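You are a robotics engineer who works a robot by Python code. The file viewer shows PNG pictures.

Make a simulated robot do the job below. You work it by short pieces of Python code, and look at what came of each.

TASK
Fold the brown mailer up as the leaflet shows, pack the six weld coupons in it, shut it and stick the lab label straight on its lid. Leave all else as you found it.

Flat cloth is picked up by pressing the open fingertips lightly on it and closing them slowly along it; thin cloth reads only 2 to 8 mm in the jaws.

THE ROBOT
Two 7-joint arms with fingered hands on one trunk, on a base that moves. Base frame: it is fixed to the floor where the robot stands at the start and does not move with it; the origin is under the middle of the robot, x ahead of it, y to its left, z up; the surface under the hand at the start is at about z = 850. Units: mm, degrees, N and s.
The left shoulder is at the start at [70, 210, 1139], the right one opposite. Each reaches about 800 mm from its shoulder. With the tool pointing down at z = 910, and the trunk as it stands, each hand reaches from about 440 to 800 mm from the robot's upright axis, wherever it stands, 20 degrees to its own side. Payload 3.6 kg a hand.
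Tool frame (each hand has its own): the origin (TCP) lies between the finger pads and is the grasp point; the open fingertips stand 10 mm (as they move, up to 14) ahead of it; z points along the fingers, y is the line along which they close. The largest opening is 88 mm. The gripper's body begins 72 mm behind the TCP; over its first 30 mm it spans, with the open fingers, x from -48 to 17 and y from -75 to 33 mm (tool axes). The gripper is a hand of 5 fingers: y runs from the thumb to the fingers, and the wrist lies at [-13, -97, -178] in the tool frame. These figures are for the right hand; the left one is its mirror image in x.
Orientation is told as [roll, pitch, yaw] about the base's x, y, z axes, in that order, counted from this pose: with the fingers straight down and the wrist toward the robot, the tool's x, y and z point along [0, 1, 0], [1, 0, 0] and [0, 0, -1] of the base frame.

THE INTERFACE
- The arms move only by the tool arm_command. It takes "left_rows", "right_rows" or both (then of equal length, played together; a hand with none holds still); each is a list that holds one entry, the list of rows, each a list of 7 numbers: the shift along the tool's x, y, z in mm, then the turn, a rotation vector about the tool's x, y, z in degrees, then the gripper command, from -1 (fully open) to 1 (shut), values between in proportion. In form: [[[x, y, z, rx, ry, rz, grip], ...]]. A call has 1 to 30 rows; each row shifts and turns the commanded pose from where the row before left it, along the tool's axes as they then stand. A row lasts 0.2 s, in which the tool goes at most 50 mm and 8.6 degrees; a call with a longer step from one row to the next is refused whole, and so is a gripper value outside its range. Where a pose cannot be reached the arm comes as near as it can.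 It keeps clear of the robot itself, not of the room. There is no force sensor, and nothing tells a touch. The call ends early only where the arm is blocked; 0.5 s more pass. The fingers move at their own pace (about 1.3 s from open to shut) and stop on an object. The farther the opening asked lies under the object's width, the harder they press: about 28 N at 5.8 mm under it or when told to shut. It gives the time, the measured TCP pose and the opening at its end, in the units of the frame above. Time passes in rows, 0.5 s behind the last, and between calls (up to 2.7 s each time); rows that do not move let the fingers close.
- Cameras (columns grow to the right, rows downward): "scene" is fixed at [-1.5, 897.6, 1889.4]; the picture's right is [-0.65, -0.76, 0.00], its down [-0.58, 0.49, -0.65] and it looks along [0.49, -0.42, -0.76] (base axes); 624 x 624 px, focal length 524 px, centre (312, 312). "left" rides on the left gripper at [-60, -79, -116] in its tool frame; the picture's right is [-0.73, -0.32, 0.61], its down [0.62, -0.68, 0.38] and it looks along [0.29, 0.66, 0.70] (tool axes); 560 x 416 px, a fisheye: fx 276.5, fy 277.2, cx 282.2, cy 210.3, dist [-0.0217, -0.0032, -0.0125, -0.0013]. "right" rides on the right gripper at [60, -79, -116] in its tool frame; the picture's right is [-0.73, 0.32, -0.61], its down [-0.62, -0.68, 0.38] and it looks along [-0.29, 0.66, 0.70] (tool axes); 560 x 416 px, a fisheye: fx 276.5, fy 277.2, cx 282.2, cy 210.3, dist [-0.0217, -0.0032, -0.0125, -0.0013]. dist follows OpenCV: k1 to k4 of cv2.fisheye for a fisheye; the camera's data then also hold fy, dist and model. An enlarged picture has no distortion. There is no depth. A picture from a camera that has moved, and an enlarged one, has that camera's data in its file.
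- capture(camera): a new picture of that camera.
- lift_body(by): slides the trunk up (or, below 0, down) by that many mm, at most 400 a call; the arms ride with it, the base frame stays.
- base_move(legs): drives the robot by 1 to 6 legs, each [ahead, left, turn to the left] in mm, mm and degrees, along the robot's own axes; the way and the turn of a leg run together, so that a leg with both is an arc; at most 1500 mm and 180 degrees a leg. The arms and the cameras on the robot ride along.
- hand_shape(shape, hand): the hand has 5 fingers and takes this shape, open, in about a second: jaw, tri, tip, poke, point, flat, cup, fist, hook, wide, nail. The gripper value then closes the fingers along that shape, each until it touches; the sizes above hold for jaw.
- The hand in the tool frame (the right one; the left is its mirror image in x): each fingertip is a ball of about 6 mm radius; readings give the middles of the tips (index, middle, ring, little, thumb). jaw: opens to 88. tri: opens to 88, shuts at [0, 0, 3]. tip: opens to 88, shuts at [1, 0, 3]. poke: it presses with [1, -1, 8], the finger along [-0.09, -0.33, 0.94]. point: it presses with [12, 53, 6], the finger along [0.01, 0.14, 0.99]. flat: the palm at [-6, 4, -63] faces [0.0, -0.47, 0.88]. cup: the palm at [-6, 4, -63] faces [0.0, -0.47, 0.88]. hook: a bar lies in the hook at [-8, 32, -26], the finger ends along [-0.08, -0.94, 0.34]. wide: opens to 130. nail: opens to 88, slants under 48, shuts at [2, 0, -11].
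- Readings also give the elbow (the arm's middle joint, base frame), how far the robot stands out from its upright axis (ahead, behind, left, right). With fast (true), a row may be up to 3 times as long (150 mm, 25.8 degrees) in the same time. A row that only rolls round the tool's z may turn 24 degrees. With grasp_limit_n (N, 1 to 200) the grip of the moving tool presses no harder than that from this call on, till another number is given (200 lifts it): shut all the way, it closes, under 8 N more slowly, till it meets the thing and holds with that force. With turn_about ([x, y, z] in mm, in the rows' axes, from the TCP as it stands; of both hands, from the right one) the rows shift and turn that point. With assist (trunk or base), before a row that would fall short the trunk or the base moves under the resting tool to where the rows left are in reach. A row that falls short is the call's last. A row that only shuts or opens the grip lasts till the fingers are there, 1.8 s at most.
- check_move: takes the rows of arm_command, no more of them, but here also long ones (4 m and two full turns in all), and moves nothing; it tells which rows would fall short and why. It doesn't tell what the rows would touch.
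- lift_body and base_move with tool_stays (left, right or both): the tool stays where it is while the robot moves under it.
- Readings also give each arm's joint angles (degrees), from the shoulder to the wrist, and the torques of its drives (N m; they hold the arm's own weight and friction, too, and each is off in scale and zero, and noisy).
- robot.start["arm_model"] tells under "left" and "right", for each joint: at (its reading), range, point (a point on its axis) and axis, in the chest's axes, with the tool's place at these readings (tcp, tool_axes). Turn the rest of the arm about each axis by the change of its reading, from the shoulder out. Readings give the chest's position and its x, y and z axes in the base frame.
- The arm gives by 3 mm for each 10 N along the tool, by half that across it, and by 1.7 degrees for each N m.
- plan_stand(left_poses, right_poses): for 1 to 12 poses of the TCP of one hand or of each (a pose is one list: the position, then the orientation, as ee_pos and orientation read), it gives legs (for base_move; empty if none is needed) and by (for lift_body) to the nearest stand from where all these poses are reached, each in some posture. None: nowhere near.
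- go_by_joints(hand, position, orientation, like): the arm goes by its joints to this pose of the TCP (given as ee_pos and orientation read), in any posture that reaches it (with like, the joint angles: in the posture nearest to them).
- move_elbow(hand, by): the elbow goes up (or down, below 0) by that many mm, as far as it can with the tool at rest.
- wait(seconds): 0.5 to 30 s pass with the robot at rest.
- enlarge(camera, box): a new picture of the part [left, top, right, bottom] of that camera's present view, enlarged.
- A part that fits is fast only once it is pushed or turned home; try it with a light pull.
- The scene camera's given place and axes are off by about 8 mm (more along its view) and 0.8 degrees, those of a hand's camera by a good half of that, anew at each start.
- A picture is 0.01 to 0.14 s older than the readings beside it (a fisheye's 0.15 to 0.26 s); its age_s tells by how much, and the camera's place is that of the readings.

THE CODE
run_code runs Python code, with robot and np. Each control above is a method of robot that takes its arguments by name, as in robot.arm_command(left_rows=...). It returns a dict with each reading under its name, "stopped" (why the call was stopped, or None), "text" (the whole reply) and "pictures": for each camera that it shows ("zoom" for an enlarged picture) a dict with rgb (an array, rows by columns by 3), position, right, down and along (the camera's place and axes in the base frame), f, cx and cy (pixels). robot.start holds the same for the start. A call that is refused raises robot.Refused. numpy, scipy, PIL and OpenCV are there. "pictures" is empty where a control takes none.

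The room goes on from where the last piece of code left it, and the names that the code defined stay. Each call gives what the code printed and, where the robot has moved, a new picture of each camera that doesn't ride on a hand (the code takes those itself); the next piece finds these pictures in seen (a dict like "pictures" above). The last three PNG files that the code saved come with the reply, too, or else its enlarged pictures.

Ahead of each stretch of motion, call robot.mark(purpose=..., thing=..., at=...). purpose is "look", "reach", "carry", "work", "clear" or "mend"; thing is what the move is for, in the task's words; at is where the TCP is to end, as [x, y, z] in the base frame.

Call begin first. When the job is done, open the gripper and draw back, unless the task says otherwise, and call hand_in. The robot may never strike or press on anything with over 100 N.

Request:
begin()

```text
The code runs in /workdir/runs/start0.
t: 0.0
left_ee_pos: [501.3, 311.8, 1100.5]
left_orientation: [0.0, -0.1, 0.0]
left_opening: 87.8
left_shape: jaw
left_fingertips: [[-4.8, 49.1, 2.7], [8.5, 50.3, 3.0], [23.0, 49.9, 0.4], [36.0, 48.2, -15.5], [-0.1, -50.1, 0.9]]
left_joint angles: [-14.1, 124.7, 21.5, 113.5, 98.4, -50.6, 42.2]
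left_joint torques: [7.54, 6.44, 5.33, -2.42, -0.21, 0.35, 0.07]
left_elbow: [141.3, 457.1, 1308.6]
right_ee_pos: [545.5, -224.1, 1019.0]
right_orientation: [0.1, 0.1, 0.0]
right_opening: 87.8
right_shape: jaw
right_fingertips: [[4.8, 49.0, 2.3], [-9.3, 49.5, 2.5], [-23.0, 50.5, 0.4], [-35.4, 47.7, -15.1], [0.3, -49.7, 1.9]]
right_joint angles: [85.3, 56.9, -73.2, 112.1, -117.6, 80.9, -125.9]
right_joint torques: [10.14, 1.47, 6.95, 0.33, -0.57, -0.23, 0.07]
right_elbow: [261.1, -450.6, 1132.1]
trunk travel left (down, up): [-675.0, 265.0]
robot x, y, heading: [0.8, 1.2, 0.1]
stands out: [611.0, 267.0, 535.0, 523.0]
chest position: [2.3, 0.1, 1138.5]
chest axes: [[1.0, 0.0, -0.0024], [0.0, 1.0, -0.0002], [0.0024, 0.0002, 1.0]]
at 0 s; pictures: scene
```

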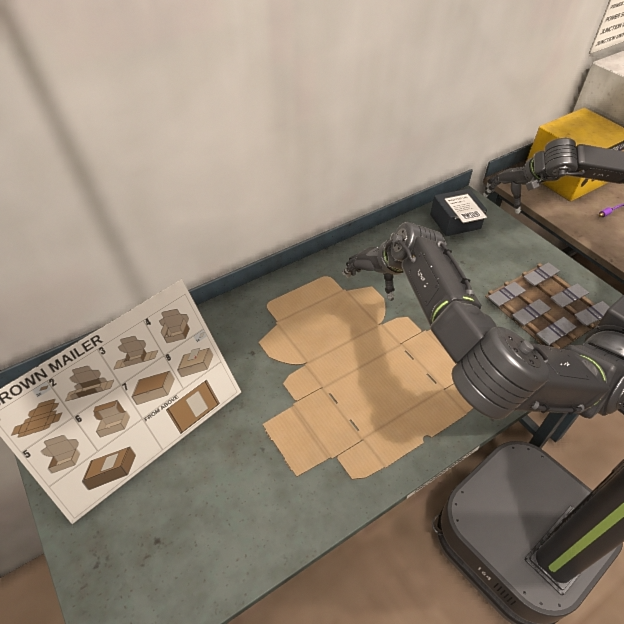

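```python
from PIL import Image
import json
def save(p,name):
    Image.fromarray(p['rgb']).save(name)
r=robot.enlarge(camera='scene',box=[0,270,250,520]); save(r['pictures']['zoom'],'a.png')
print({k:v for k,v in r['pictures']['zoom'].items() if k!='rgb'}, r['pictures']['zoom']['rgb'].shape)
r=robot.enlarge(camera='scene',box=[245,255,485,495]); save(r['pictures']['zoom'],'b.png')
r=robot.enlarge(camera='scene',box=[420,170,620,370]); save(r['pictures']['zoom'],'c.png')
print(robot.start.keys())
print(json.dumps(robot.start['arm_model'],default=str))
print({k:v for k,v in robot.start['pictures']['scene'].items() if k!='rgb'})
```

```text
{'position': array([-1.5000e+00,  8.9760e+02,  1.8894e+03]), 'right': array([-0.652 , -0.7582,  0.    ]), 'down': array([-0.5753,  0.4947, -0.6513]), 'along': array([ 0.4938, -0.4247, -0.7588]), 'f': 1308.9, 'cx': 778.8, 'cy': 104.8, 'age_s': 0.087} (624, 624, 3)
dict_keys(['stopped', 'text', 't', 'left_ee_pos', 'left_orientation', 'left_opening', 'left_shape', 'left_fingertips', 'left_joint angles', 'left_joint torques', 'left_elbow', 'right_ee_pos', 'right_orientation', 'right_opening', 'right_shape', 'right_fingertips', 'right_joint angles', 'right_joint torques', 'right_elbow', 'trunk travel left (down, up)', 'robot x, y, heading', 'stands out', 'chest position', 'chest axes', 'pictures', 'arm_model'])
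{"left": {"at": [-14.12, 124.68, 21.51, 113.51, 98.43, -50.63, 42.17], "range": [[-66.0, 170.0], [-23.0, 147.0], [-147.0, 147.0], [2.0, 144.0], [-164.0, 164.0], [-81.0, 81.0], [-172.0, 172.0]], "point": [[67.2, 142.1, 0.3], [67.2, 210.1, 0.4], [79.9, 285.7, 51.2], [137.8, 456.2, 171.8], [231.0, 427.4, 172.6], [397.3, 324.5, 141.3], [430.6, 324.5, 97.5]], "axis": [[0.0, -1.0, -0.0002], [0.9704, 0.0, -0.2415], [-0.1374, -0.8222, -0.5523], [0.1711, 0.5295, -0.8309], [-0.8398, 0.5193, 0.158], [-0.5347, -0.7411, -0.406], [-0.6052, 0.0005, 0.7961]], "slides": [false, false, false, false, false, false, false], "tcp": [495.0, 311.8, -36.1], "tool_axes": [[0.0004, 1.0, -0.0004], [1.0, -0.0004, 0.0042], [0.0042, -0.0004, -1.0]]}, "right": {"at": [85.29, 56.87, -73.19, 112.11, -117.57, 80.89, -125.9], "range": [[-66.0, 170.0], [-23.0, 147.0], [-147.0, 147.0], [2.0, 144.0], [-164.0, 164.0], [-81.0, 81.0], [-172.0, 172.0]], "point": [[67.2, -142.6, 0.3], [67.2, -210.5, 0.3], [117.4, -287.6, -3.8], [258.3, -452.2, -6.6], [333.9, -394.5, 15.6], [444.1, -236.1, 60.1], [477.3, -236.0, 16.3]], "axis": [[0.0, -1.0, -0.0002], [-0.0796, 0.0002, -0.9968], [0.5449, -0.8374, -0.0437], [-0.1652, -0.1583, 0.9735], [0.5565, 0.7999, 0.2245], [-0.6453, 0.5863, -0.4897], [0.6048, 0.0006, -0.7964]], "slides": [false, false, false, false, false, false, false], "tcp": [541.6, -223.3, -117.4], "tool_axes": [[-0.0004, 1.0, 0.0004], [1.0, 0.0004, 0.0038], [0.0038, 0.0004, -1.0]]}}
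{'position': array([-1.5000e+00,  8.9760e+02,  1.8894e+03]), 'right': array([-0.652 , -0.7582,  0.    ]), 'down': array([-0.5753,  0.4947, -0.6513]), 'along': array([ 0.4938, -0.4247, -0.7588]), 'f': 524.4, 'cx': 312.0, 'cy': 312.0, 'age_s': 0.087}
at 0 s; pictures: a.png, b.png, c.png
```

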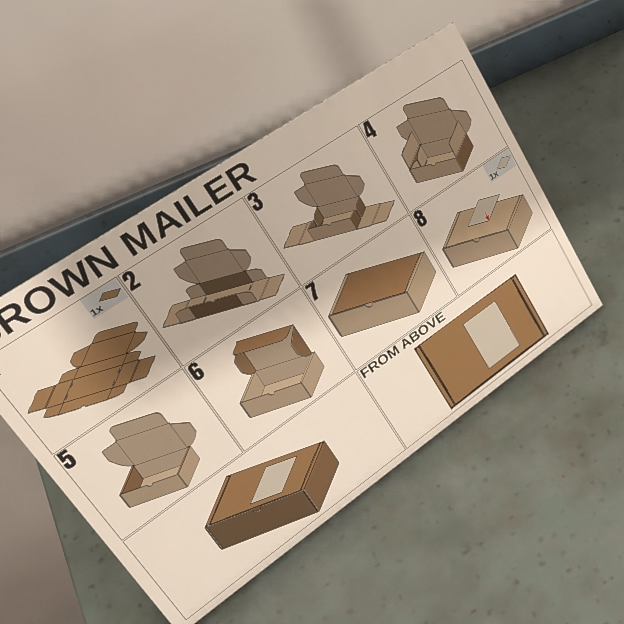

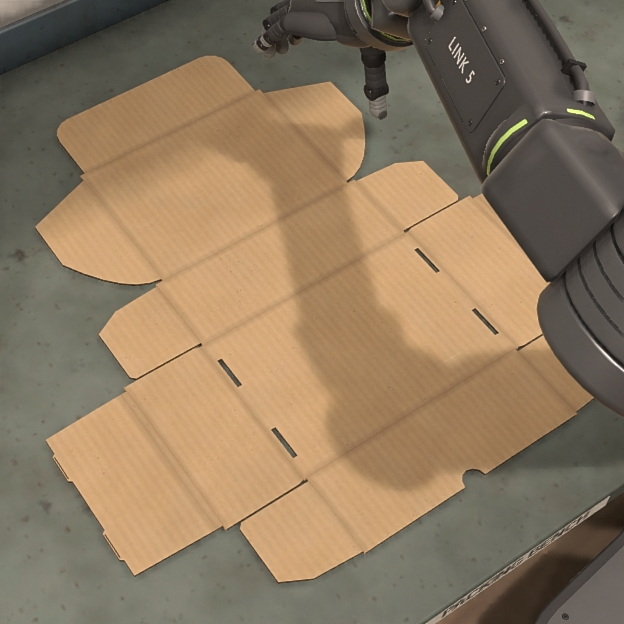

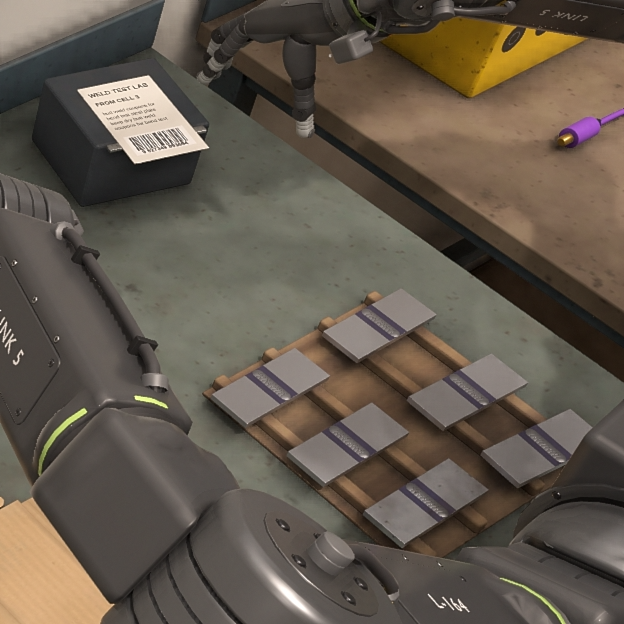

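```python
def zoom(cam,box,name):
    r=robot.enlarge(camera=cam,box=box); p=r['pictures']['zoom']; save(p,name); return p
zoom('scene',[0,350,125,475],'a.png');
zoom('scene',[100,295,225,420],'b.png');
zoom('scene',[70,360,225,515],'c.png');
```

```text
at 0 s; pictures: a.png, b.png, c.png
```

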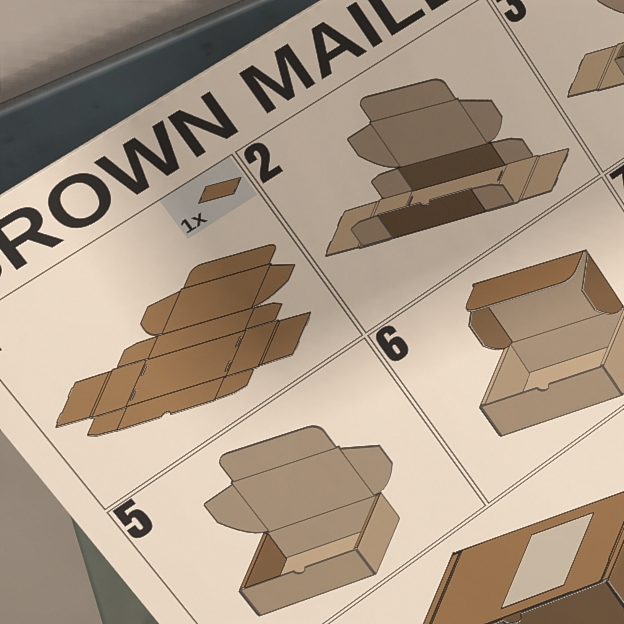

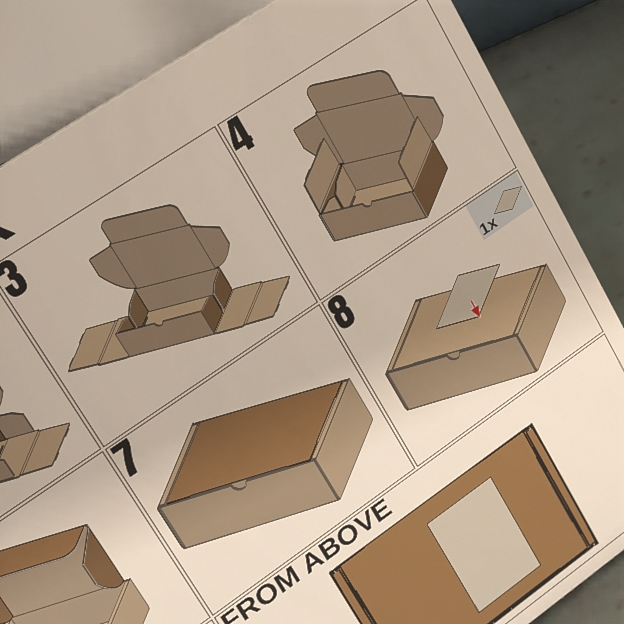

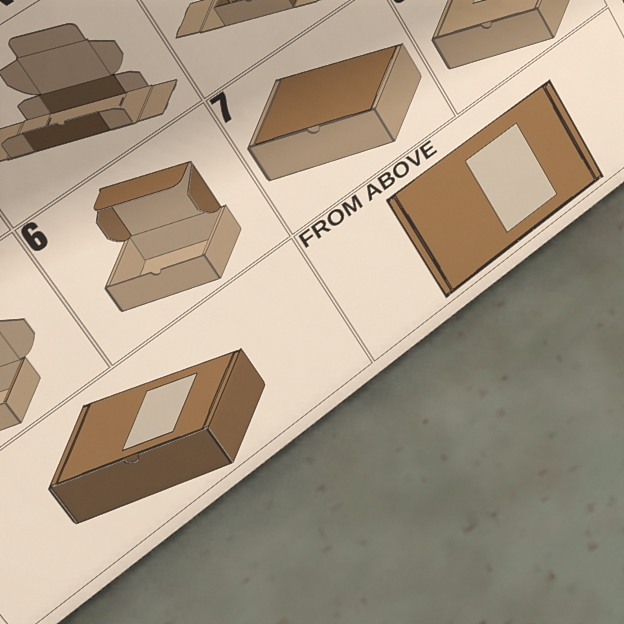

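```python
L=robot.capture(camera='left')['pictures']['left']; save(L,'a.png')
R=robot.capture(camera='right')['pictures']['right']; save(R,'b.png')
print({k:v for k,v in L.items() if k!='rgb'});print({k:v for k,v in R.items() if k!='rgb'})
```

```text
{'position': array([ 421.2,  254.2, 1216.6]), 'right': array([-0.3236, -0.7267, -0.6059]), 'down': array([-0.6814,  0.6233, -0.3837]), 'along': array([ 0.6564,  0.2887, -0.6969]), 'f': 276.5, 'cx': 282.2, 'cy': 210.3, 'fy': 277.2, 'dist': array([-0.0217, -0.0032, -0.0125, -0.0013]), 'model': 'fisheye', 'age_s': 0.166}
{'position': array([ 468.1, -164.6, 1134.7]), 'right': array([ 0.322 , -0.7276,  0.6058]), 'down': array([-0.6819, -0.6221, -0.3846]), 'along': array([ 0.6567, -0.2893, -0.6965]), 'f': 276.5, 'cx': 282.2, 'cy': 210.3, 'fy': 277.2, 'dist': array([-0.0217, -0.0032, -0.0125, -0.0013]), 'model': 'fisheye', 'age_s': 0.233}
at 0 s; pictures: a.png, b.png
```

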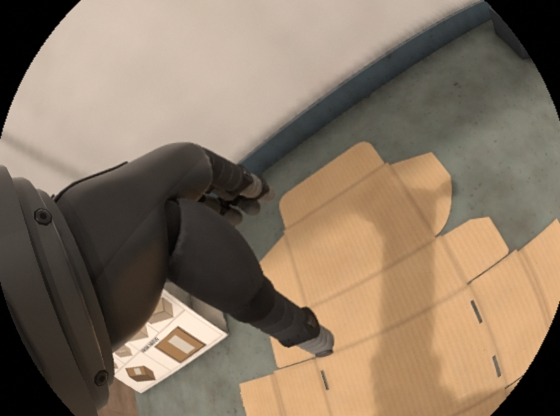

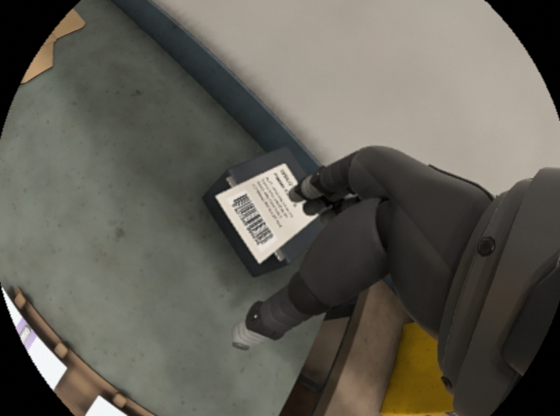

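```python
import cv2
from scipy.spatial.transform import Rotation as Rot
def proj(p,P):
    P=np.asarray(P,float); d=P-p['position']
    x=d@p['right'];y=d@p['down'];z=d@p['along']
    if p.get('model')=='fisheye':
        r=np.hypot(x,y); th=np.arctan2(r,z); k=p['dist']
        td=th*(1+k[0]*th**2+k[1]*th**4+k[2]*th**6+k[3]*th**8)
        s=td/np.maximum(r,1e-9)
        return np.stack([p['cx']+p['f']*x*s,p['cy']+p['fy']*y*s],-1)
    return np.stack([p['cx']+p['f']*x/z,p['cy']+p.get('fy',p['f'])*y/z],-1)
def ray(p,uv):
    u,v=uv
    a=(u-p['cx'])/p['f'];b=(v-p['cy'])/p.get('fy',p['f'])
    if p.get('model')=='fisheye':
        td=np.hypot(a,b);k=p['dist'];th=td
        for i in range(30): th=td/(1+k[0]*th**2+k[1]*th**4+k[2]*th**6+k[3]*th**8)
        s=np.sin(th)/max(td,1e-9); d=a*s*p['right']+b*s*p['down']+np.cos(th)*p['along']
    else: d=a*p['right']+b*p['down']+p['along']
    return d/np.linalg.norm(d)
def onz(p,uv,z):
    d=ray(p,uv);return p['position']+d*(z-p['position'][2])/d[2]
def tri(obs):
    A=np.zeros((3,3));b=np.zeros(3)
    for p,uv in obs:
        d=ray(p,uv);M=np.eye(3)-np.outer(d,d);A+=M;b+=M@p['position']
    X=np.linalg.solve(A,b)
    return X,[round(float(np.linalg.norm(np.cross(X-p['position'],ray(p,uv)))),1) for p,uv in obs]
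def topview(p,x0,x1,y0,y1,z,s=1.5,grid=50):
    # up = +x, left = +y
    H=int((x1-x0)*s);W=int((y1-y0)*s)
    X,Y=np.meshgrid(x1-np.arange(H)/s,y1-np.arange(W)/s,indexing='ij')
    uv=proj(p,np.stack([X,Y,np.full_like(X,z)],-1)).astype(np.float32)
    im=cv2.remap(p['rgb'],uv[...,0]-0.5,uv[...,1]-0.5,cv2.INTER_CUBIC)
    if grid:
        ov=im.copy()
        for x in range(int(np.ceil(x0/grid))*grid,int(x1)+1,grid):
            r=int(round((x1-x)*s));cv2.line(ov,(0,r),(W,r),(0,255,255),1)
        for y in range(int(np.ceil(y0/grid))*grid,int(y1)+1,grid):
            c=int(round((y1-y)*s));cv2.line(ov,(c,0),(c,H),(0,255,255),1)
        im=cv2.addWeighted(im,0.75,ov,0.25,0)
        for x in range(int(np.ceil(x0/grid))*grid,int(x1)+1,grid):
            cv2.putText(im,str(x),(0,int((x1-x)*s)-2),0,0.4,(255,255,0),1)
        for y in range(int(np.ceil(y0/grid))*grid,int(y1)+1,grid):
            cv2.putText(im,str(y),(int((y1-y)*s)+2,12),0,0.4,(255,255,0),1)
    return im
def sv(im,n): Image.fromarray(im).save(n)
S0=robot.start['pictures']['scene']
Z0=robot.enlarge(camera='scene',box=[245,255,485,495])['pictures']['zoom']
sv(topview(Z0,250,850,-50,650,852,1.4),'a.png')
sv(topview(L,250,850,-50,650,852,1.4),'b.png')
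sv(topview(S0,100,1000,-600,1100,850,0.7,100),'c.png')
```

```text
at 0 s; pictures: a.png, b.png, c.png
```

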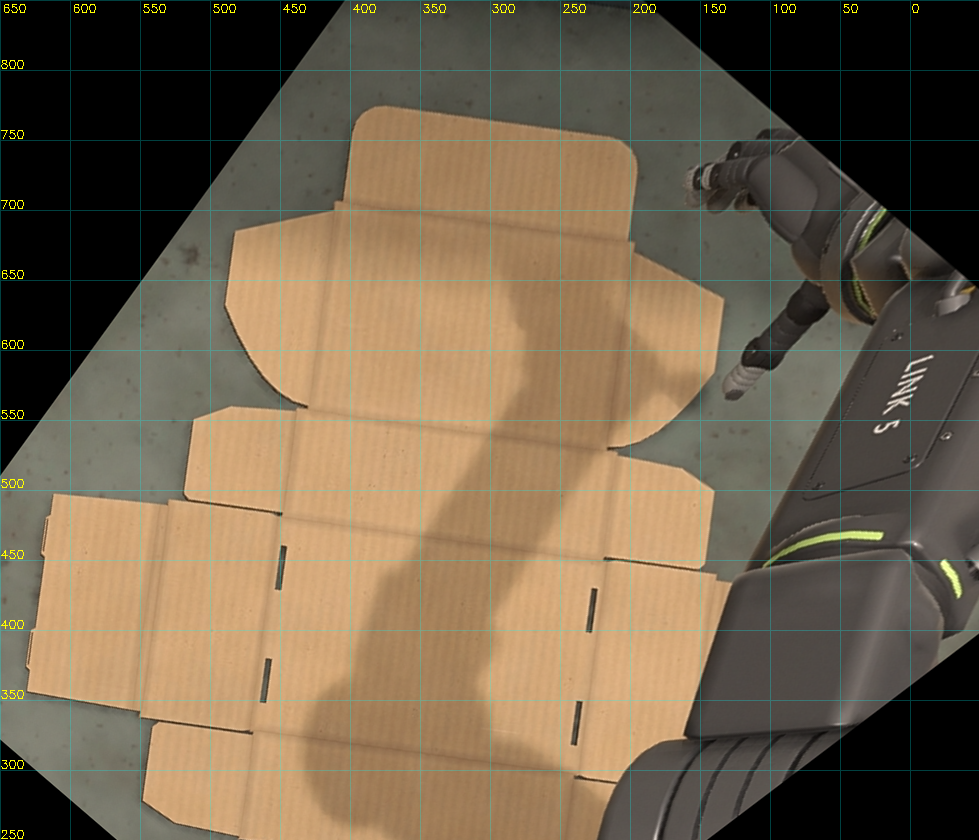

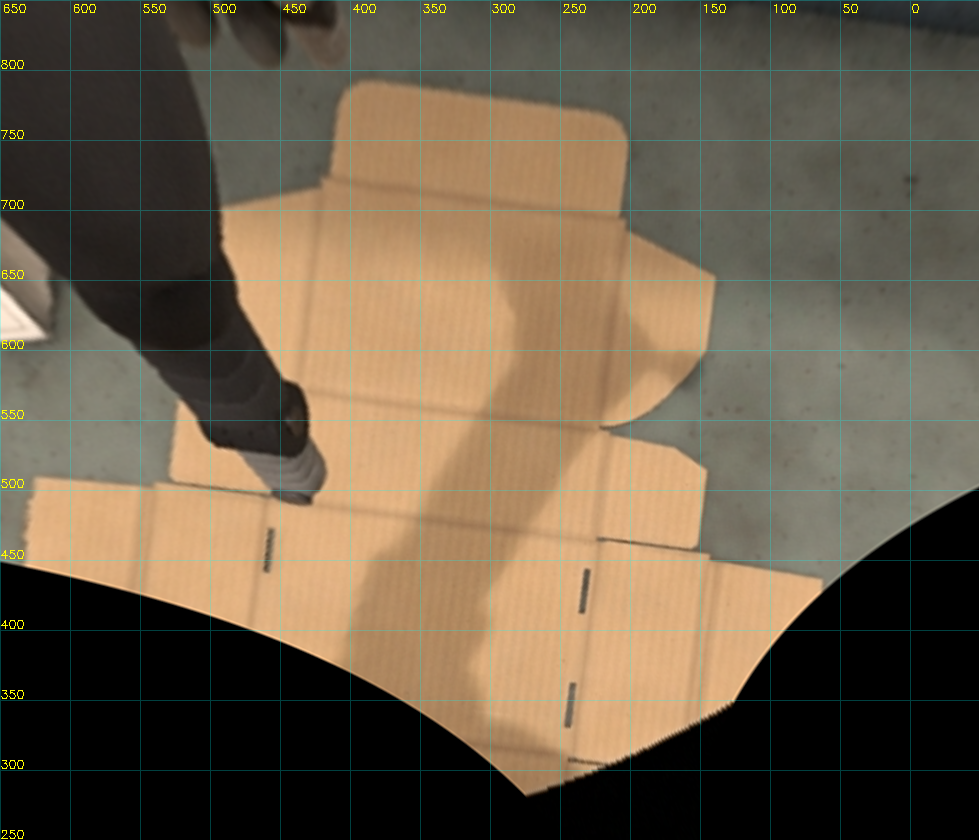

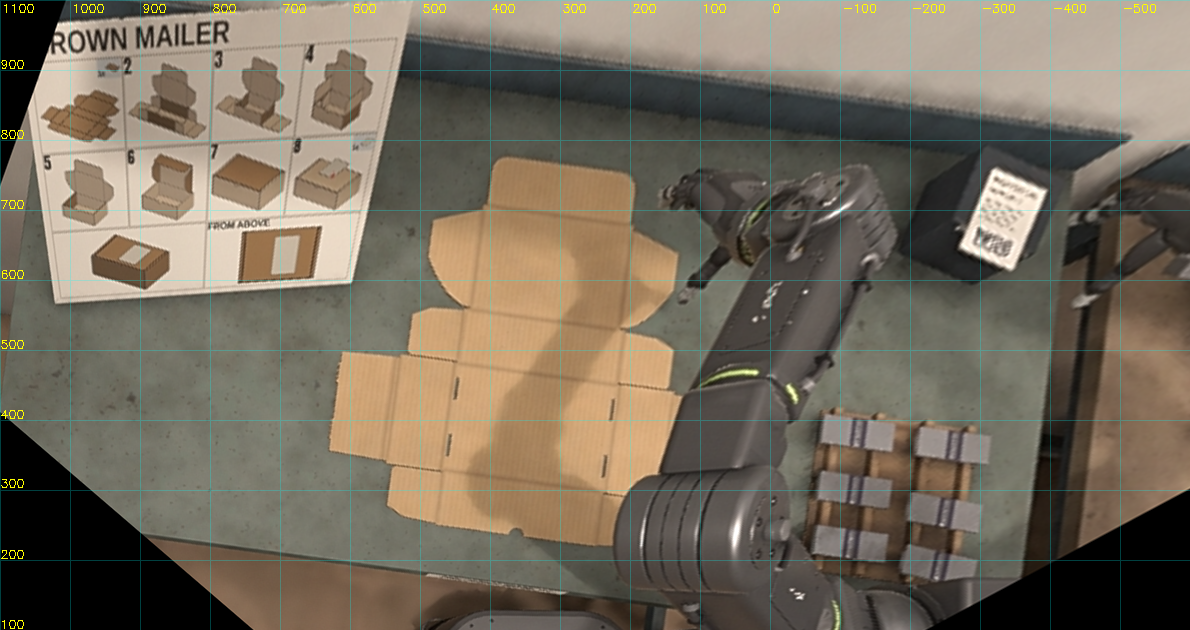

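```python
za=zoom('scene',[255,395,359,499],'a.png')
zb=zoom('scene',[250,300,354,404],'b.png')
zc=zoom('scene',[340,385,444,489],'c.png')
```

```text
at 0 s; pictures: a.png, b.png, c.png
```

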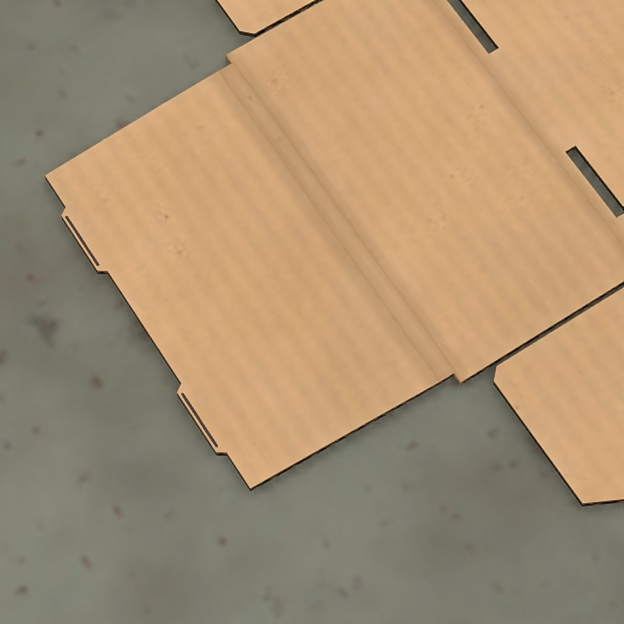

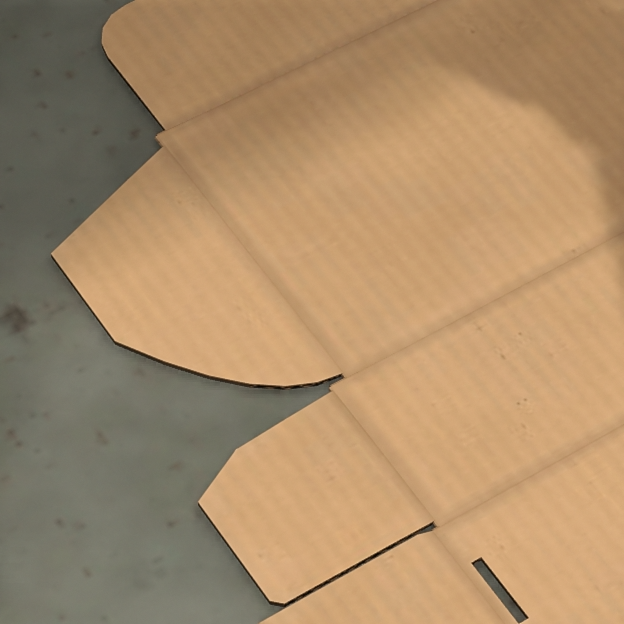

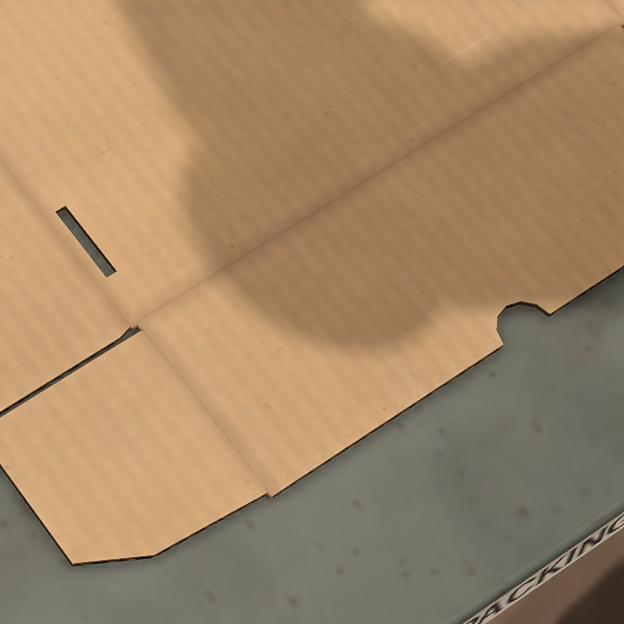

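```python
def mosaic(box,n=104,step=96):
    # hi-res virtual scene picture
    l,t,r,b=box
    base=robot.capture(camera='scene')['pictures']['scene']
    k=624/n
    W=int((r-l)*k);H=int((b-t)*k)
    out=np.zeros((H,W,3),np.uint8)
    xs=list(range(l,r-n,step))+[r-n]; ys=list(range(t,b-n,step))+[b-n]
    for y in ys:
        for x in xs:
            p=robot.enlarge(camera='scene',box=[x,y,x+n,y+n])['pictures']['zoom']
            out[int((y-t)*k):int((y-t)*k)+624,int((x-l)*k):int((x-l)*k)+624]=p['rgb']
            if x==l and y==t: q=dict(p)
    q['rgb']=out
    return q
M0=mosaic([250,265,490,490])
print({k:v for k,v in M0.items() if k!='rgb'})
def planeview(p,O,U,V,u0,u1,v0,v1,s=2,grid=20,lab=True):
    # picture: up=+U, left=+V
    O,U,V=[np.asarray(a,float) for a in (O,U,V)]
    H=int((u1-u0)*s);W=int((v1-v0)*s)
    X,Y=np.meshgrid(u1-(np.arange(H)+.5)/s,v1-(np.arange(W)+.5)/s,indexing='ij')
    uv=proj(p,O+X[...,None]*U+Y[...,None]*V).astype(np.float32)
    im=cv2.remap(p['rgb'],uv[...,0]-0.5,uv[...,1]-0.5,cv2.INTER_CUBIC)
    if grid:
        ov=im.copy()
        xs=range(int(np.ceil(u0/grid))*grid,int(u1)+1,grid); ys=range(int(np.ceil(v0/grid))*grid,int(v1)+1,grid)
        for x in xs:
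            r=int(round((u1-x)*s));cv2.line(ov,(0,r),(W,r),(0,255,255),1)
        for y in ys:
            c=int(round((v1-y)*s));cv2.line(ov,(c,0),(c,H),(0,255,255),1)
        im=cv2.addWeighted(im,0.8,ov,0.2,0)
        for x in xs: cv2.putText(im,str(x),(0,int((u1-x)*s)-2),0,0.35,(255,255,0),1)
        for y in ys: cv2.putText(im,str(y),(int((v1-y)*s)+2,12),0,0.35,(255,255,0),1)
    return im
a=np.radians(-7.7)
U=np.array([np.cos(a),np.sin(a),0]);V=np.array([-np.sin(a),np.cos(a),0])
sv(planeview(M0,[389.5,343.5,853],U,V,-170,400,-300,300,2),'a.png')
```

```text
{'position': array([-1.5000e+00,  8.9760e+02,  1.8894e+03]), 'right': array([-0.652 , -0.7582,  0.    ]), 'down': array([-0.5753,  0.4947, -0.6513]), 'along': array([ 0.4938, -0.4247, -0.7588]), 'f': 3146.4, 'cx': 372.0, 'cy': 282.0, 'age_s': 0.087}
at 0 s; pictures: a.png
```

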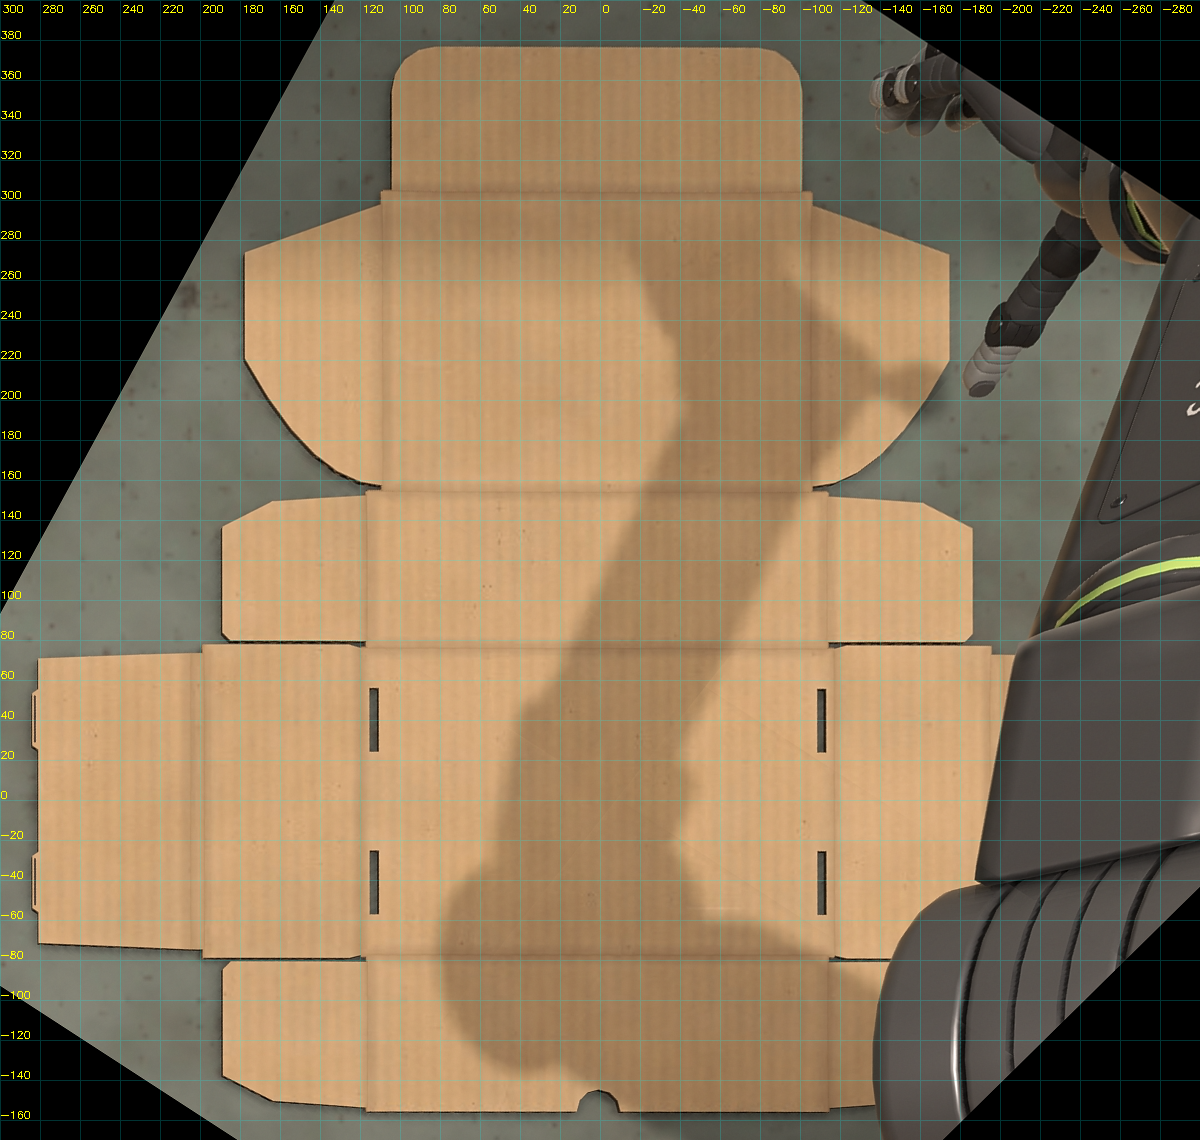

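```python
zoom('left',[215,150,305,240],'a.png')
zoom('left',[270,290,360,380],'b.png')
zoom('scene',[325,220,429,324],'c.png');
```

```text
at 0 s; pictures: a.png, b.png, c.png
```

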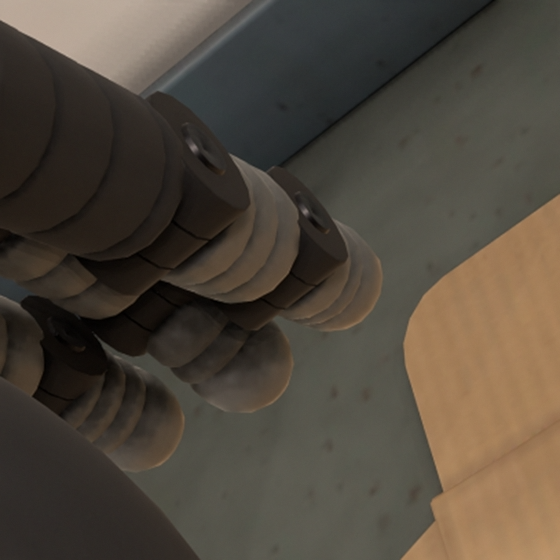

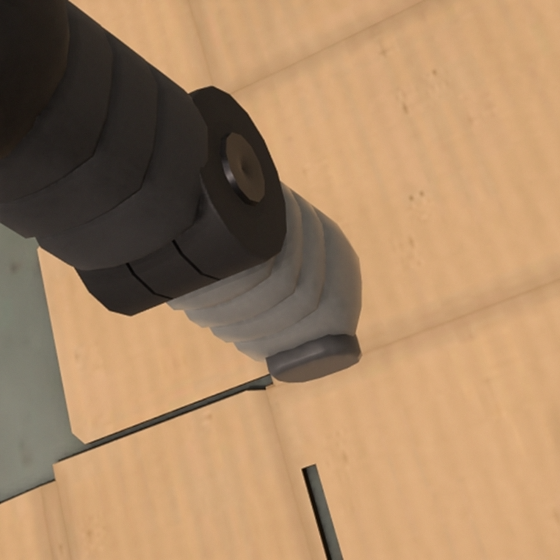

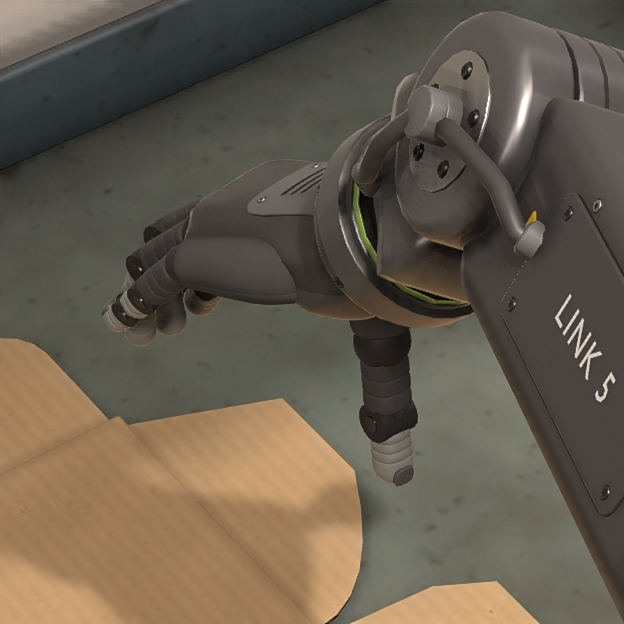

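```python
AM=robot.start['arm_model']
R0=np.array([[0,1,0],[1,0,0],[0,0,-1.]]).T
def ori2R(o): return Rot.from_euler('xyz',o,degrees=True).as_matrix()@R0
def R2ori(R): return Rot.from_matrix(R@R0.T).as_euler('xyz',degrees=True)
def rot(ax,deg): 
    ax=np.asarray(ax,float); return Rot.from_rotvec(ax/np.linalg.norm(ax)*np.radians(deg)).as_matrix()
def fk(h,q):
    m=AM[h];Rm=np.eye(3);t=np.zeros(3);pts=[];axs=[]
    for i in range(7):
        p=np.array(m['point'][i]);a=np.array(m['axis'][i]);a=a/np.linalg.norm(a)
        pts.append(Rm@p+t);axs.append(Rm@a)
        th=np.radians(q[i]-m['at'][i]);K=np.array([[0,-a[2],a[1]],[a[2],0,-a[0]],[-a[1],a[0],0]])
        Ri=np.eye(3)+np.sin(th)*K+(1-np.cos(th))*K@K
        t=t+Rm@(p-Ri@p);Rm=Rm@Ri
    return Rm@np.array(m['tcp'])+t,Rm@np.array(m['tool_axes']).T,np.array(pts),np.array(axs)
from scipy.optimize import least_squares
def ik(h,P,Rt,q0,w=0.02):
    rg=np.array(AM[h]['range']);mid=rg.mean(1);hw=(rg[:,1]-rg[:,0])/2
    def f(q):
        p,Rm,_,_=fk(h,q)
        return np.r_[p-P,np.degrees(Rot.from_matrix(Rm@Rt.T).as_rotvec())*3,2*((q-mid)/hw)**4]
    s=least_squares(f,np.clip(q0,rg[:,0]+1,rg[:,1]-1),bounds=(rg[:,0],rg[:,1]),max_nfev=60)
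    return s.x,np.linalg.norm(s.fun[:6]),np.min(np.minimum(s.x-rg[:,0],rg[:,1]-s.x))
for uv in [(435,520),(455,475),(520,443),(560,470),(520,600),(470,575)]:
    print(uv,onz(S0,uv,250).round())
print('table edge',[onz(S0,uv,850).round() for uv in [(240,612),(410,495),(470,452)]])
print(robot.check_move(left_rows=[[[0,0,10,0,0,0,-1]]])['text'])
zoom('scene',[400,380,624,604],'a.png')
zoom('scene',[480,250,610,380],'b.png')
zoom('scene',[410,165,514,269],'c.png');
```

```text
(435, 520) [180. 243. 250.]
(455, 475) [232.  83. 250.]
(520, 443) [ 161. -173.  250.]
(560, 470) [  19. -191.  250.]
(520, 600) [-120.  231.  250.]
(470, 575) [ 12. 286. 250.]
table edge [array([232., 863., 850.]), array([179., 483., 850.]), array([159., 317., 850.])]
every row is in reach
left fingertips at the last pose, as now bent (base frame): [[548.0, 307.0, 1089.0], [549.0, 321.0, 1088.0], [549.0, 335.0, 1091.0], [547.0, 348.0, 1107.0], [449.0, 312.0, 1090.0]]
at 0 s; pictures: scene, a.png, b.png, c.png
```

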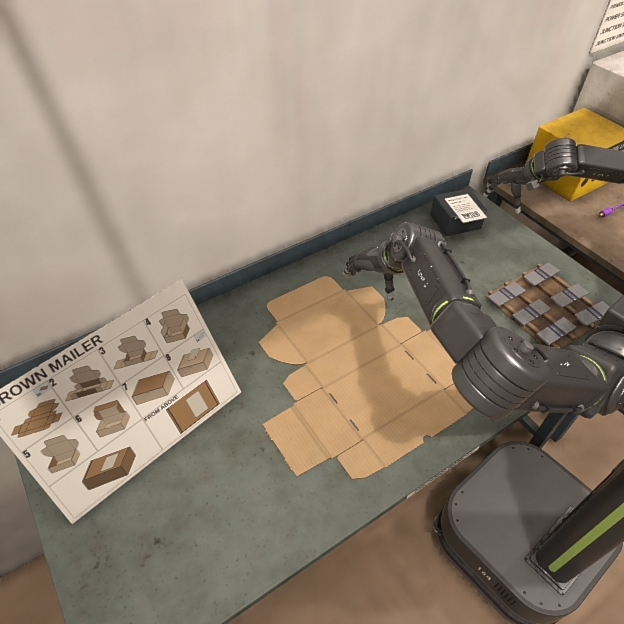

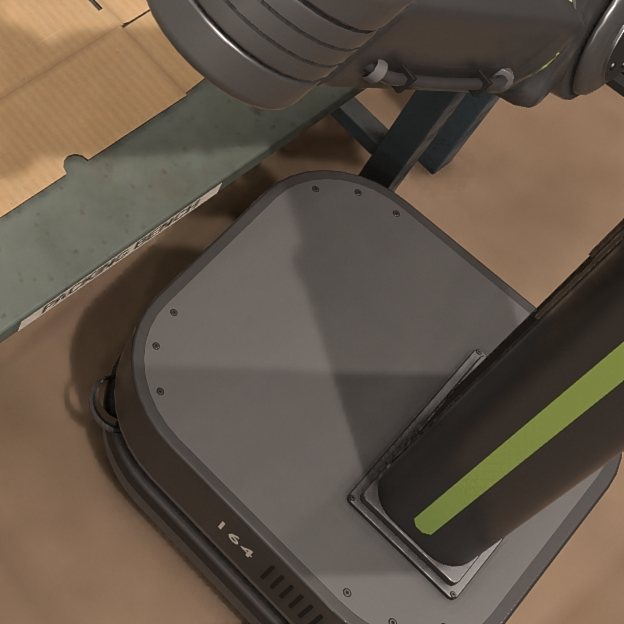

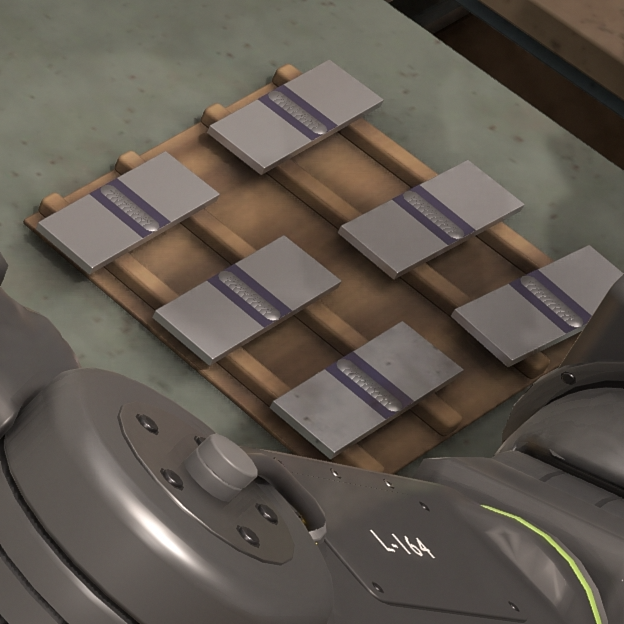

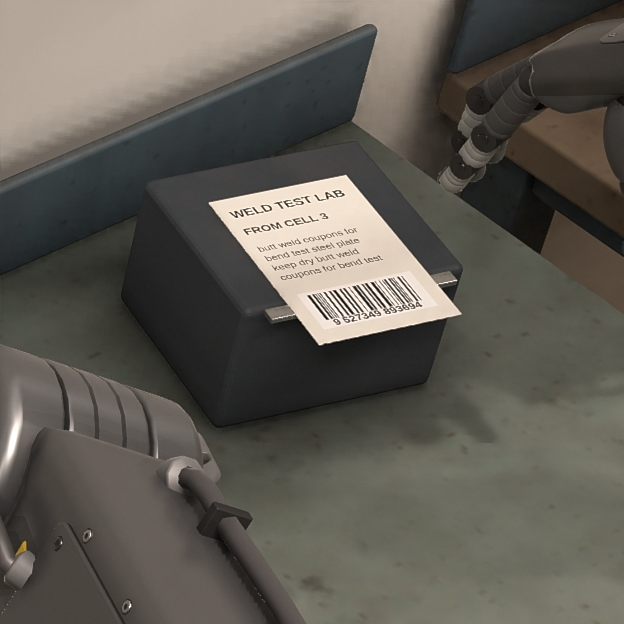

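```python
def tips(st,h):
    R=ori2R(st[h+'_orientation']);return np.array(st[h+'_ee_pos'])+np.array(st[h+'_fingertips'])@R.T
def mark(p,Ps,rad=6,col=(0,255,0),im=None):
    im=p['rgb'].copy() if im is None else im
    for P in np.atleast_2d(Ps):
        uv=proj(p,P);d=np.linalg.norm(P-p['position'])
        cv2.circle(im,(int(round((uv[0]-.5)*16)),int(round((uv[1]-.5)*16))),int(max(1.5,rad*p['f']/d)*16),col,1,cv2.LINE_AA,4)
    return im
def look(cam,P,half):
    # zoom around a 3D point
    p=robot.capture(camera=cam)['pictures'][cam];H,W=p['rgb'].shape[:2]
    uv=proj(p,P);l=int(np.clip(uv[0]-half,0,W-2*half));t=int(np.clip(uv[1]-half,0,H-2*half))
    return robot.enlarge(camera=cam,box=[l,t,l+2*half,t+2*half])['pictures']['zoom']
st=robot.start
cs1=look('scene',tips(st,'left')[[0,3,4]].mean(0),40); cs2=look('scene',tips(st,'right')[[0,3,4]].mean(0),40)
cl1=look('left',tips(st,'left')[4],40); cl2=look('left',tips(st,'left')[1],40)
cr1=look('right',tips(st,'right')[4],40); cr2=look('right',tips(st,'right')[1],40)
sv(np.hstack([mark(cs1,tips(st,'left')),mark(cs2,tips(st,'right'))]),'a.png')
sv(np.hstack([mark(cl1,tips(st,'left')),mark(cl2,tips(st,'left'))]),'b.png')
sv(np.hstack([mark(cr1,tips(st,'right')),mark(cr2,tips(st,'right'))]),'c.png')
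for c in (cs1,cs2): print(proj(c,tips(st,'left' if c is cs1 else 'right')).round())
print(proj(cl1,tips(st,'left')[4]),proj(cl2,tips(st,'left')[:4]).round(),proj(cr1,tips(st,'right')[4]),proj(cr2,tips(st,'right')[:4]).round())
lab_s0=robot.enlarge(camera='scene',box=[410,165,514,269])['pictures']['zoom']
lab_r0=robot.enlarge(camera='right',box=[190,130,350,290])['pictures']['zoom']
cou_s0=robot.enlarge(camera='scene',box=[480,250,610,380])['pictures']['zoom']
bl_l0=robot.enlarge(camera='left',box=[270,120,550,400])['pictures']['zoom']
```

```text
[[273. 242.]
 [235. 263.]
 [198. 282.]
 [169. 266.]
 [522. 448.]]
[[210. 306.]
 [234. 289.]
 [257. 268.]
 [296. 221.]
 [455. 434.]]
[262.04510517 250.19038659] [[387. 205.]
 [290. 283.]
 [173. 366.]
 [-33. 402.]] [303.94872366 246.57923169] [[177. 197.]
 [279. 286.]
 [391. 355.]
 [590. 398.]]
at 0 s; pictures: a.png, b.png, c.png
```

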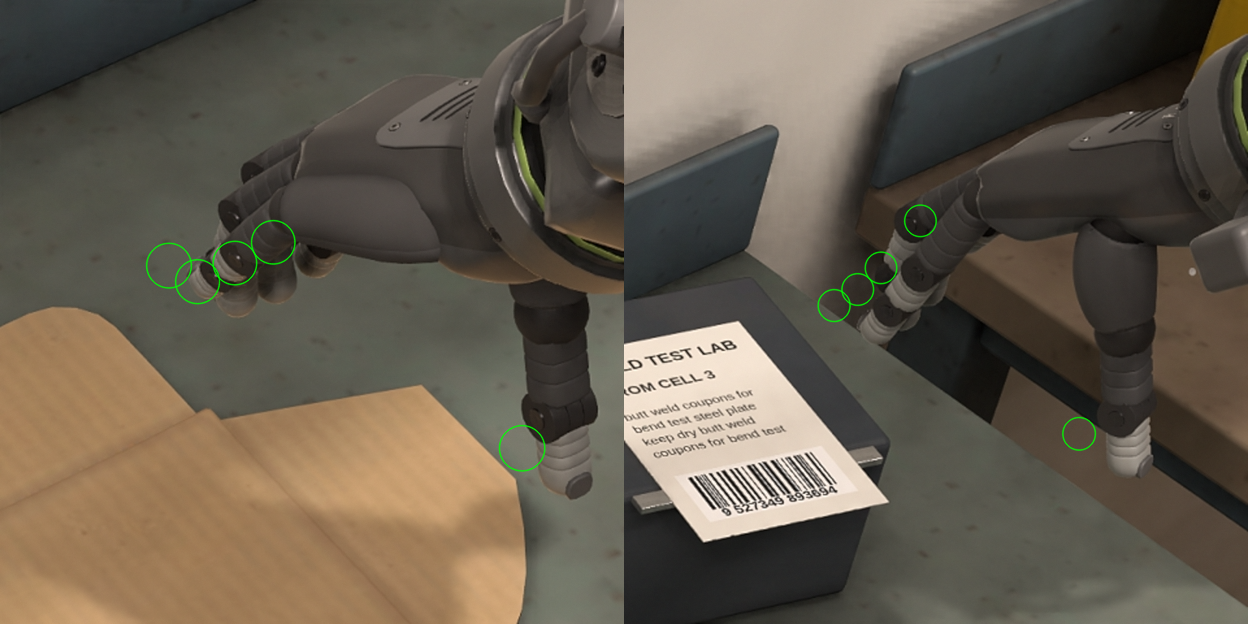

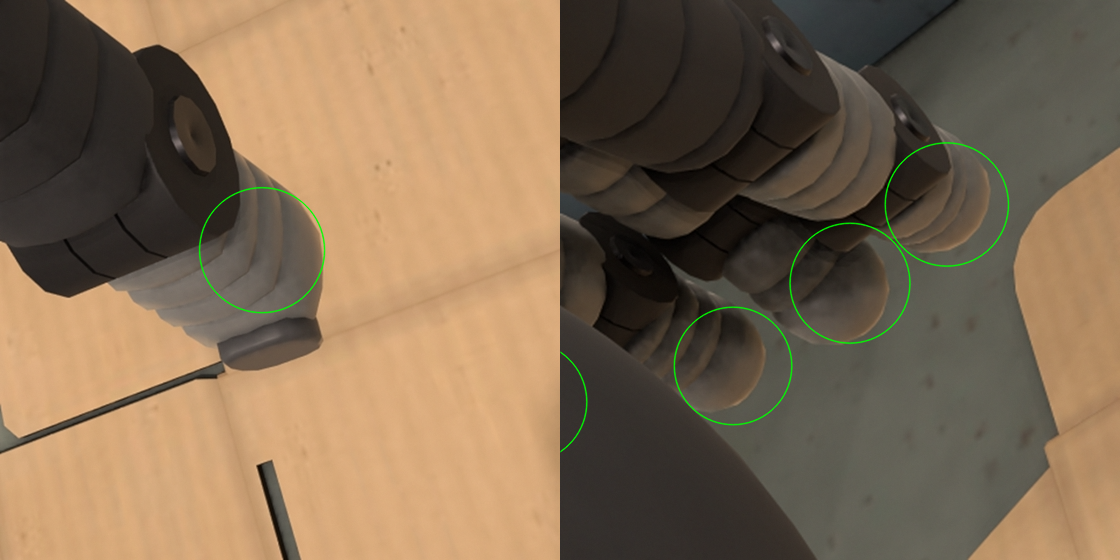

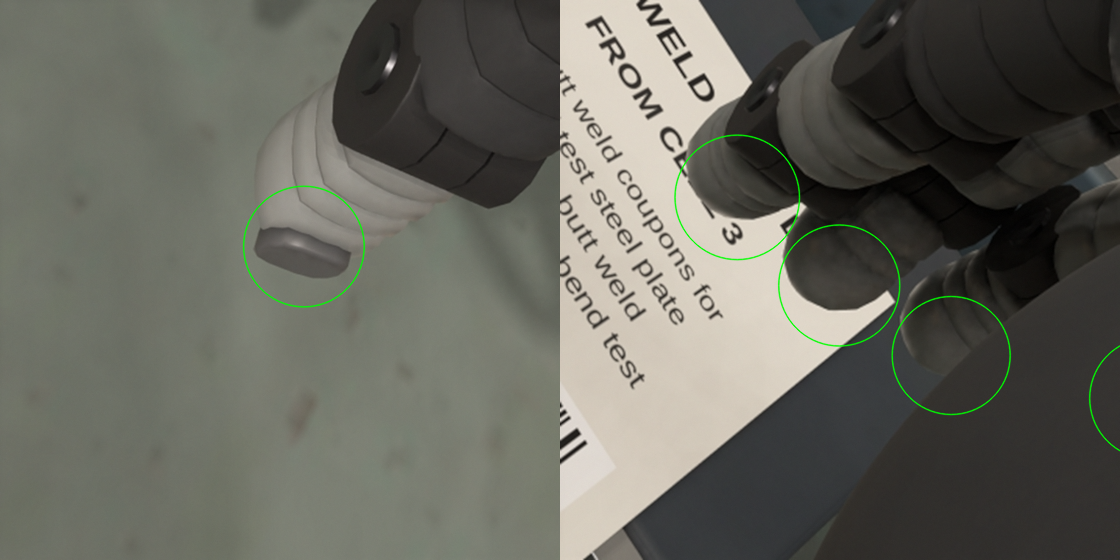

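```python
CAL={c:np.zeros(6) for c in ('scene','left','right')}
def cal(p,cam,C=None):
    c=(C or CAL)[cam];q=dict(p)
    Rc=np.stack([p['right'],p['down'],p['along']],1)
    u,s,vt=np.linalg.svd(Rc);Rc=u@vt
    q['position']=p['position']+Rc@c[:3]
    Rn=Rc@Rot.from_rotvec(np.radians(c[3:])).as_matrix()
    q['right'],q['down'],q['along']=Rn.T
    return q
def brown(im):
    f=im.astype(np.float32);return np.clip(((f[...,0]-f[...,2])/(f.sum(-1)+1)-0.08)/0.08,0,1)
O0=np.array([389.5,343.5,853]);U0=U.copy();V0=V.copy()
FE=[(56,113),(25,113),(-26,113),(-56,113),(55,-111),(24,-111),(-26,-111),(-57,-111),(273,-174),(220,-174),(136,-186),(149,-161),(80,-184),(298,-105),(304,110),(274,178),(157,-106),(370,-95),(370,97),(71,281),(80,186),(137,189),(-155,12),(-155,-10),(-138,189),(-72,281),(75,-196),(-155,117)]
def match(p,O,U,V,fe,win=9,sr=12,s=4):
    T=brown(planeview(M0,O0,U0,V0,fe[0]-win,fe[0]+win,fe[1]-win,fe[1]+win,s,0))
    I=brown(planeview(p,O,U,V,fe[0]-win-sr,fe[0]+win+sr,fe[1]-win-sr,fe[1]+win+sr,s,0))
    c=cv2.matchTemplate(I,T,cv2.TM_CCOEFF_NORMED);i,j=np.unravel_index(c.argmax(),c.shape)
    du=sr-i/s;dv=sr-j/s
    return c.max(),du,dv,proj(p,O+(fe[0]+du)*U+(fe[1]+dv)*V)
OBS=[] # (cam,pic,key or 3D,uv,sigma_px)
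def slim(p): return {k:v for k,v in p.items() if k!='rgb'}
for k,fe in enumerate(FE):
    OBS.append(('scene',slim(M0),('B',k),proj(M0,O0+fe[0]*U0+fe[1]*V0),1.5))
Oe=np.array([403,350,853.])
for k,fe in enumerate(FE):
    P=Oe+fe[0]*U0+fe[1]*V0;uv=proj(L,P)
    if not(5<uv[0]<555 and 5<uv[1]<410): continue
    z=look('left',P,35)
    c,du,dv,uv=match(z,Oe,U0,V0,fe)
    print(fe,round(c,2),du,dv)
    if c>0.85: OBS.append(('left',slim(z),('B',k),uv,3))
sv(np.hstack([cv2.resize(lab_s0['rgb'],(900,900)),cv2.resize(lab_r0['rgb'],(900,900))]),'a.png'); print(lab_r0['rgb'].shape)
```

```text
(56, 113) 0.96 0.25 -0.25
(25, 113) 0.96 -1.0 -0.5
(55, -111) 0.86 2.0 -2.5
(24, -111) 0.89 1.0 -2.5
(-26, -111) 0.91 1.5 -2.5
(-57, -111) 0.91 1.25 -2.75
(273, -174) 0.99 2.0 -0.5
(220, -174) 0.99 1.5 -0.75
(136, -186) 0.99 1.75 -1.0
(149, -161) 0.99 1.5 -1.25
(80, -184) 0.95 1.75 -1.5
(298, -105) 0.99 2.0 -0.5
(304, 110) 0.99 1.75 1.25
(274, 178) 0.88 2.0 1.75
(157, -106) 0.92 1.75 -0.75
(370, -95) 0.99 2.5 0.5
(370, 97) 1.0 2.75 2.5
(71, 281) 0.99 -1.5 4.0
(80, 186) 0.89 0.0 1.5
(137, 189) 0.81 -5.5 2.25
(75, -196) 0.99 2.0 -1.75
(560, 560, 3)
at 0 s; pictures: a.png
```

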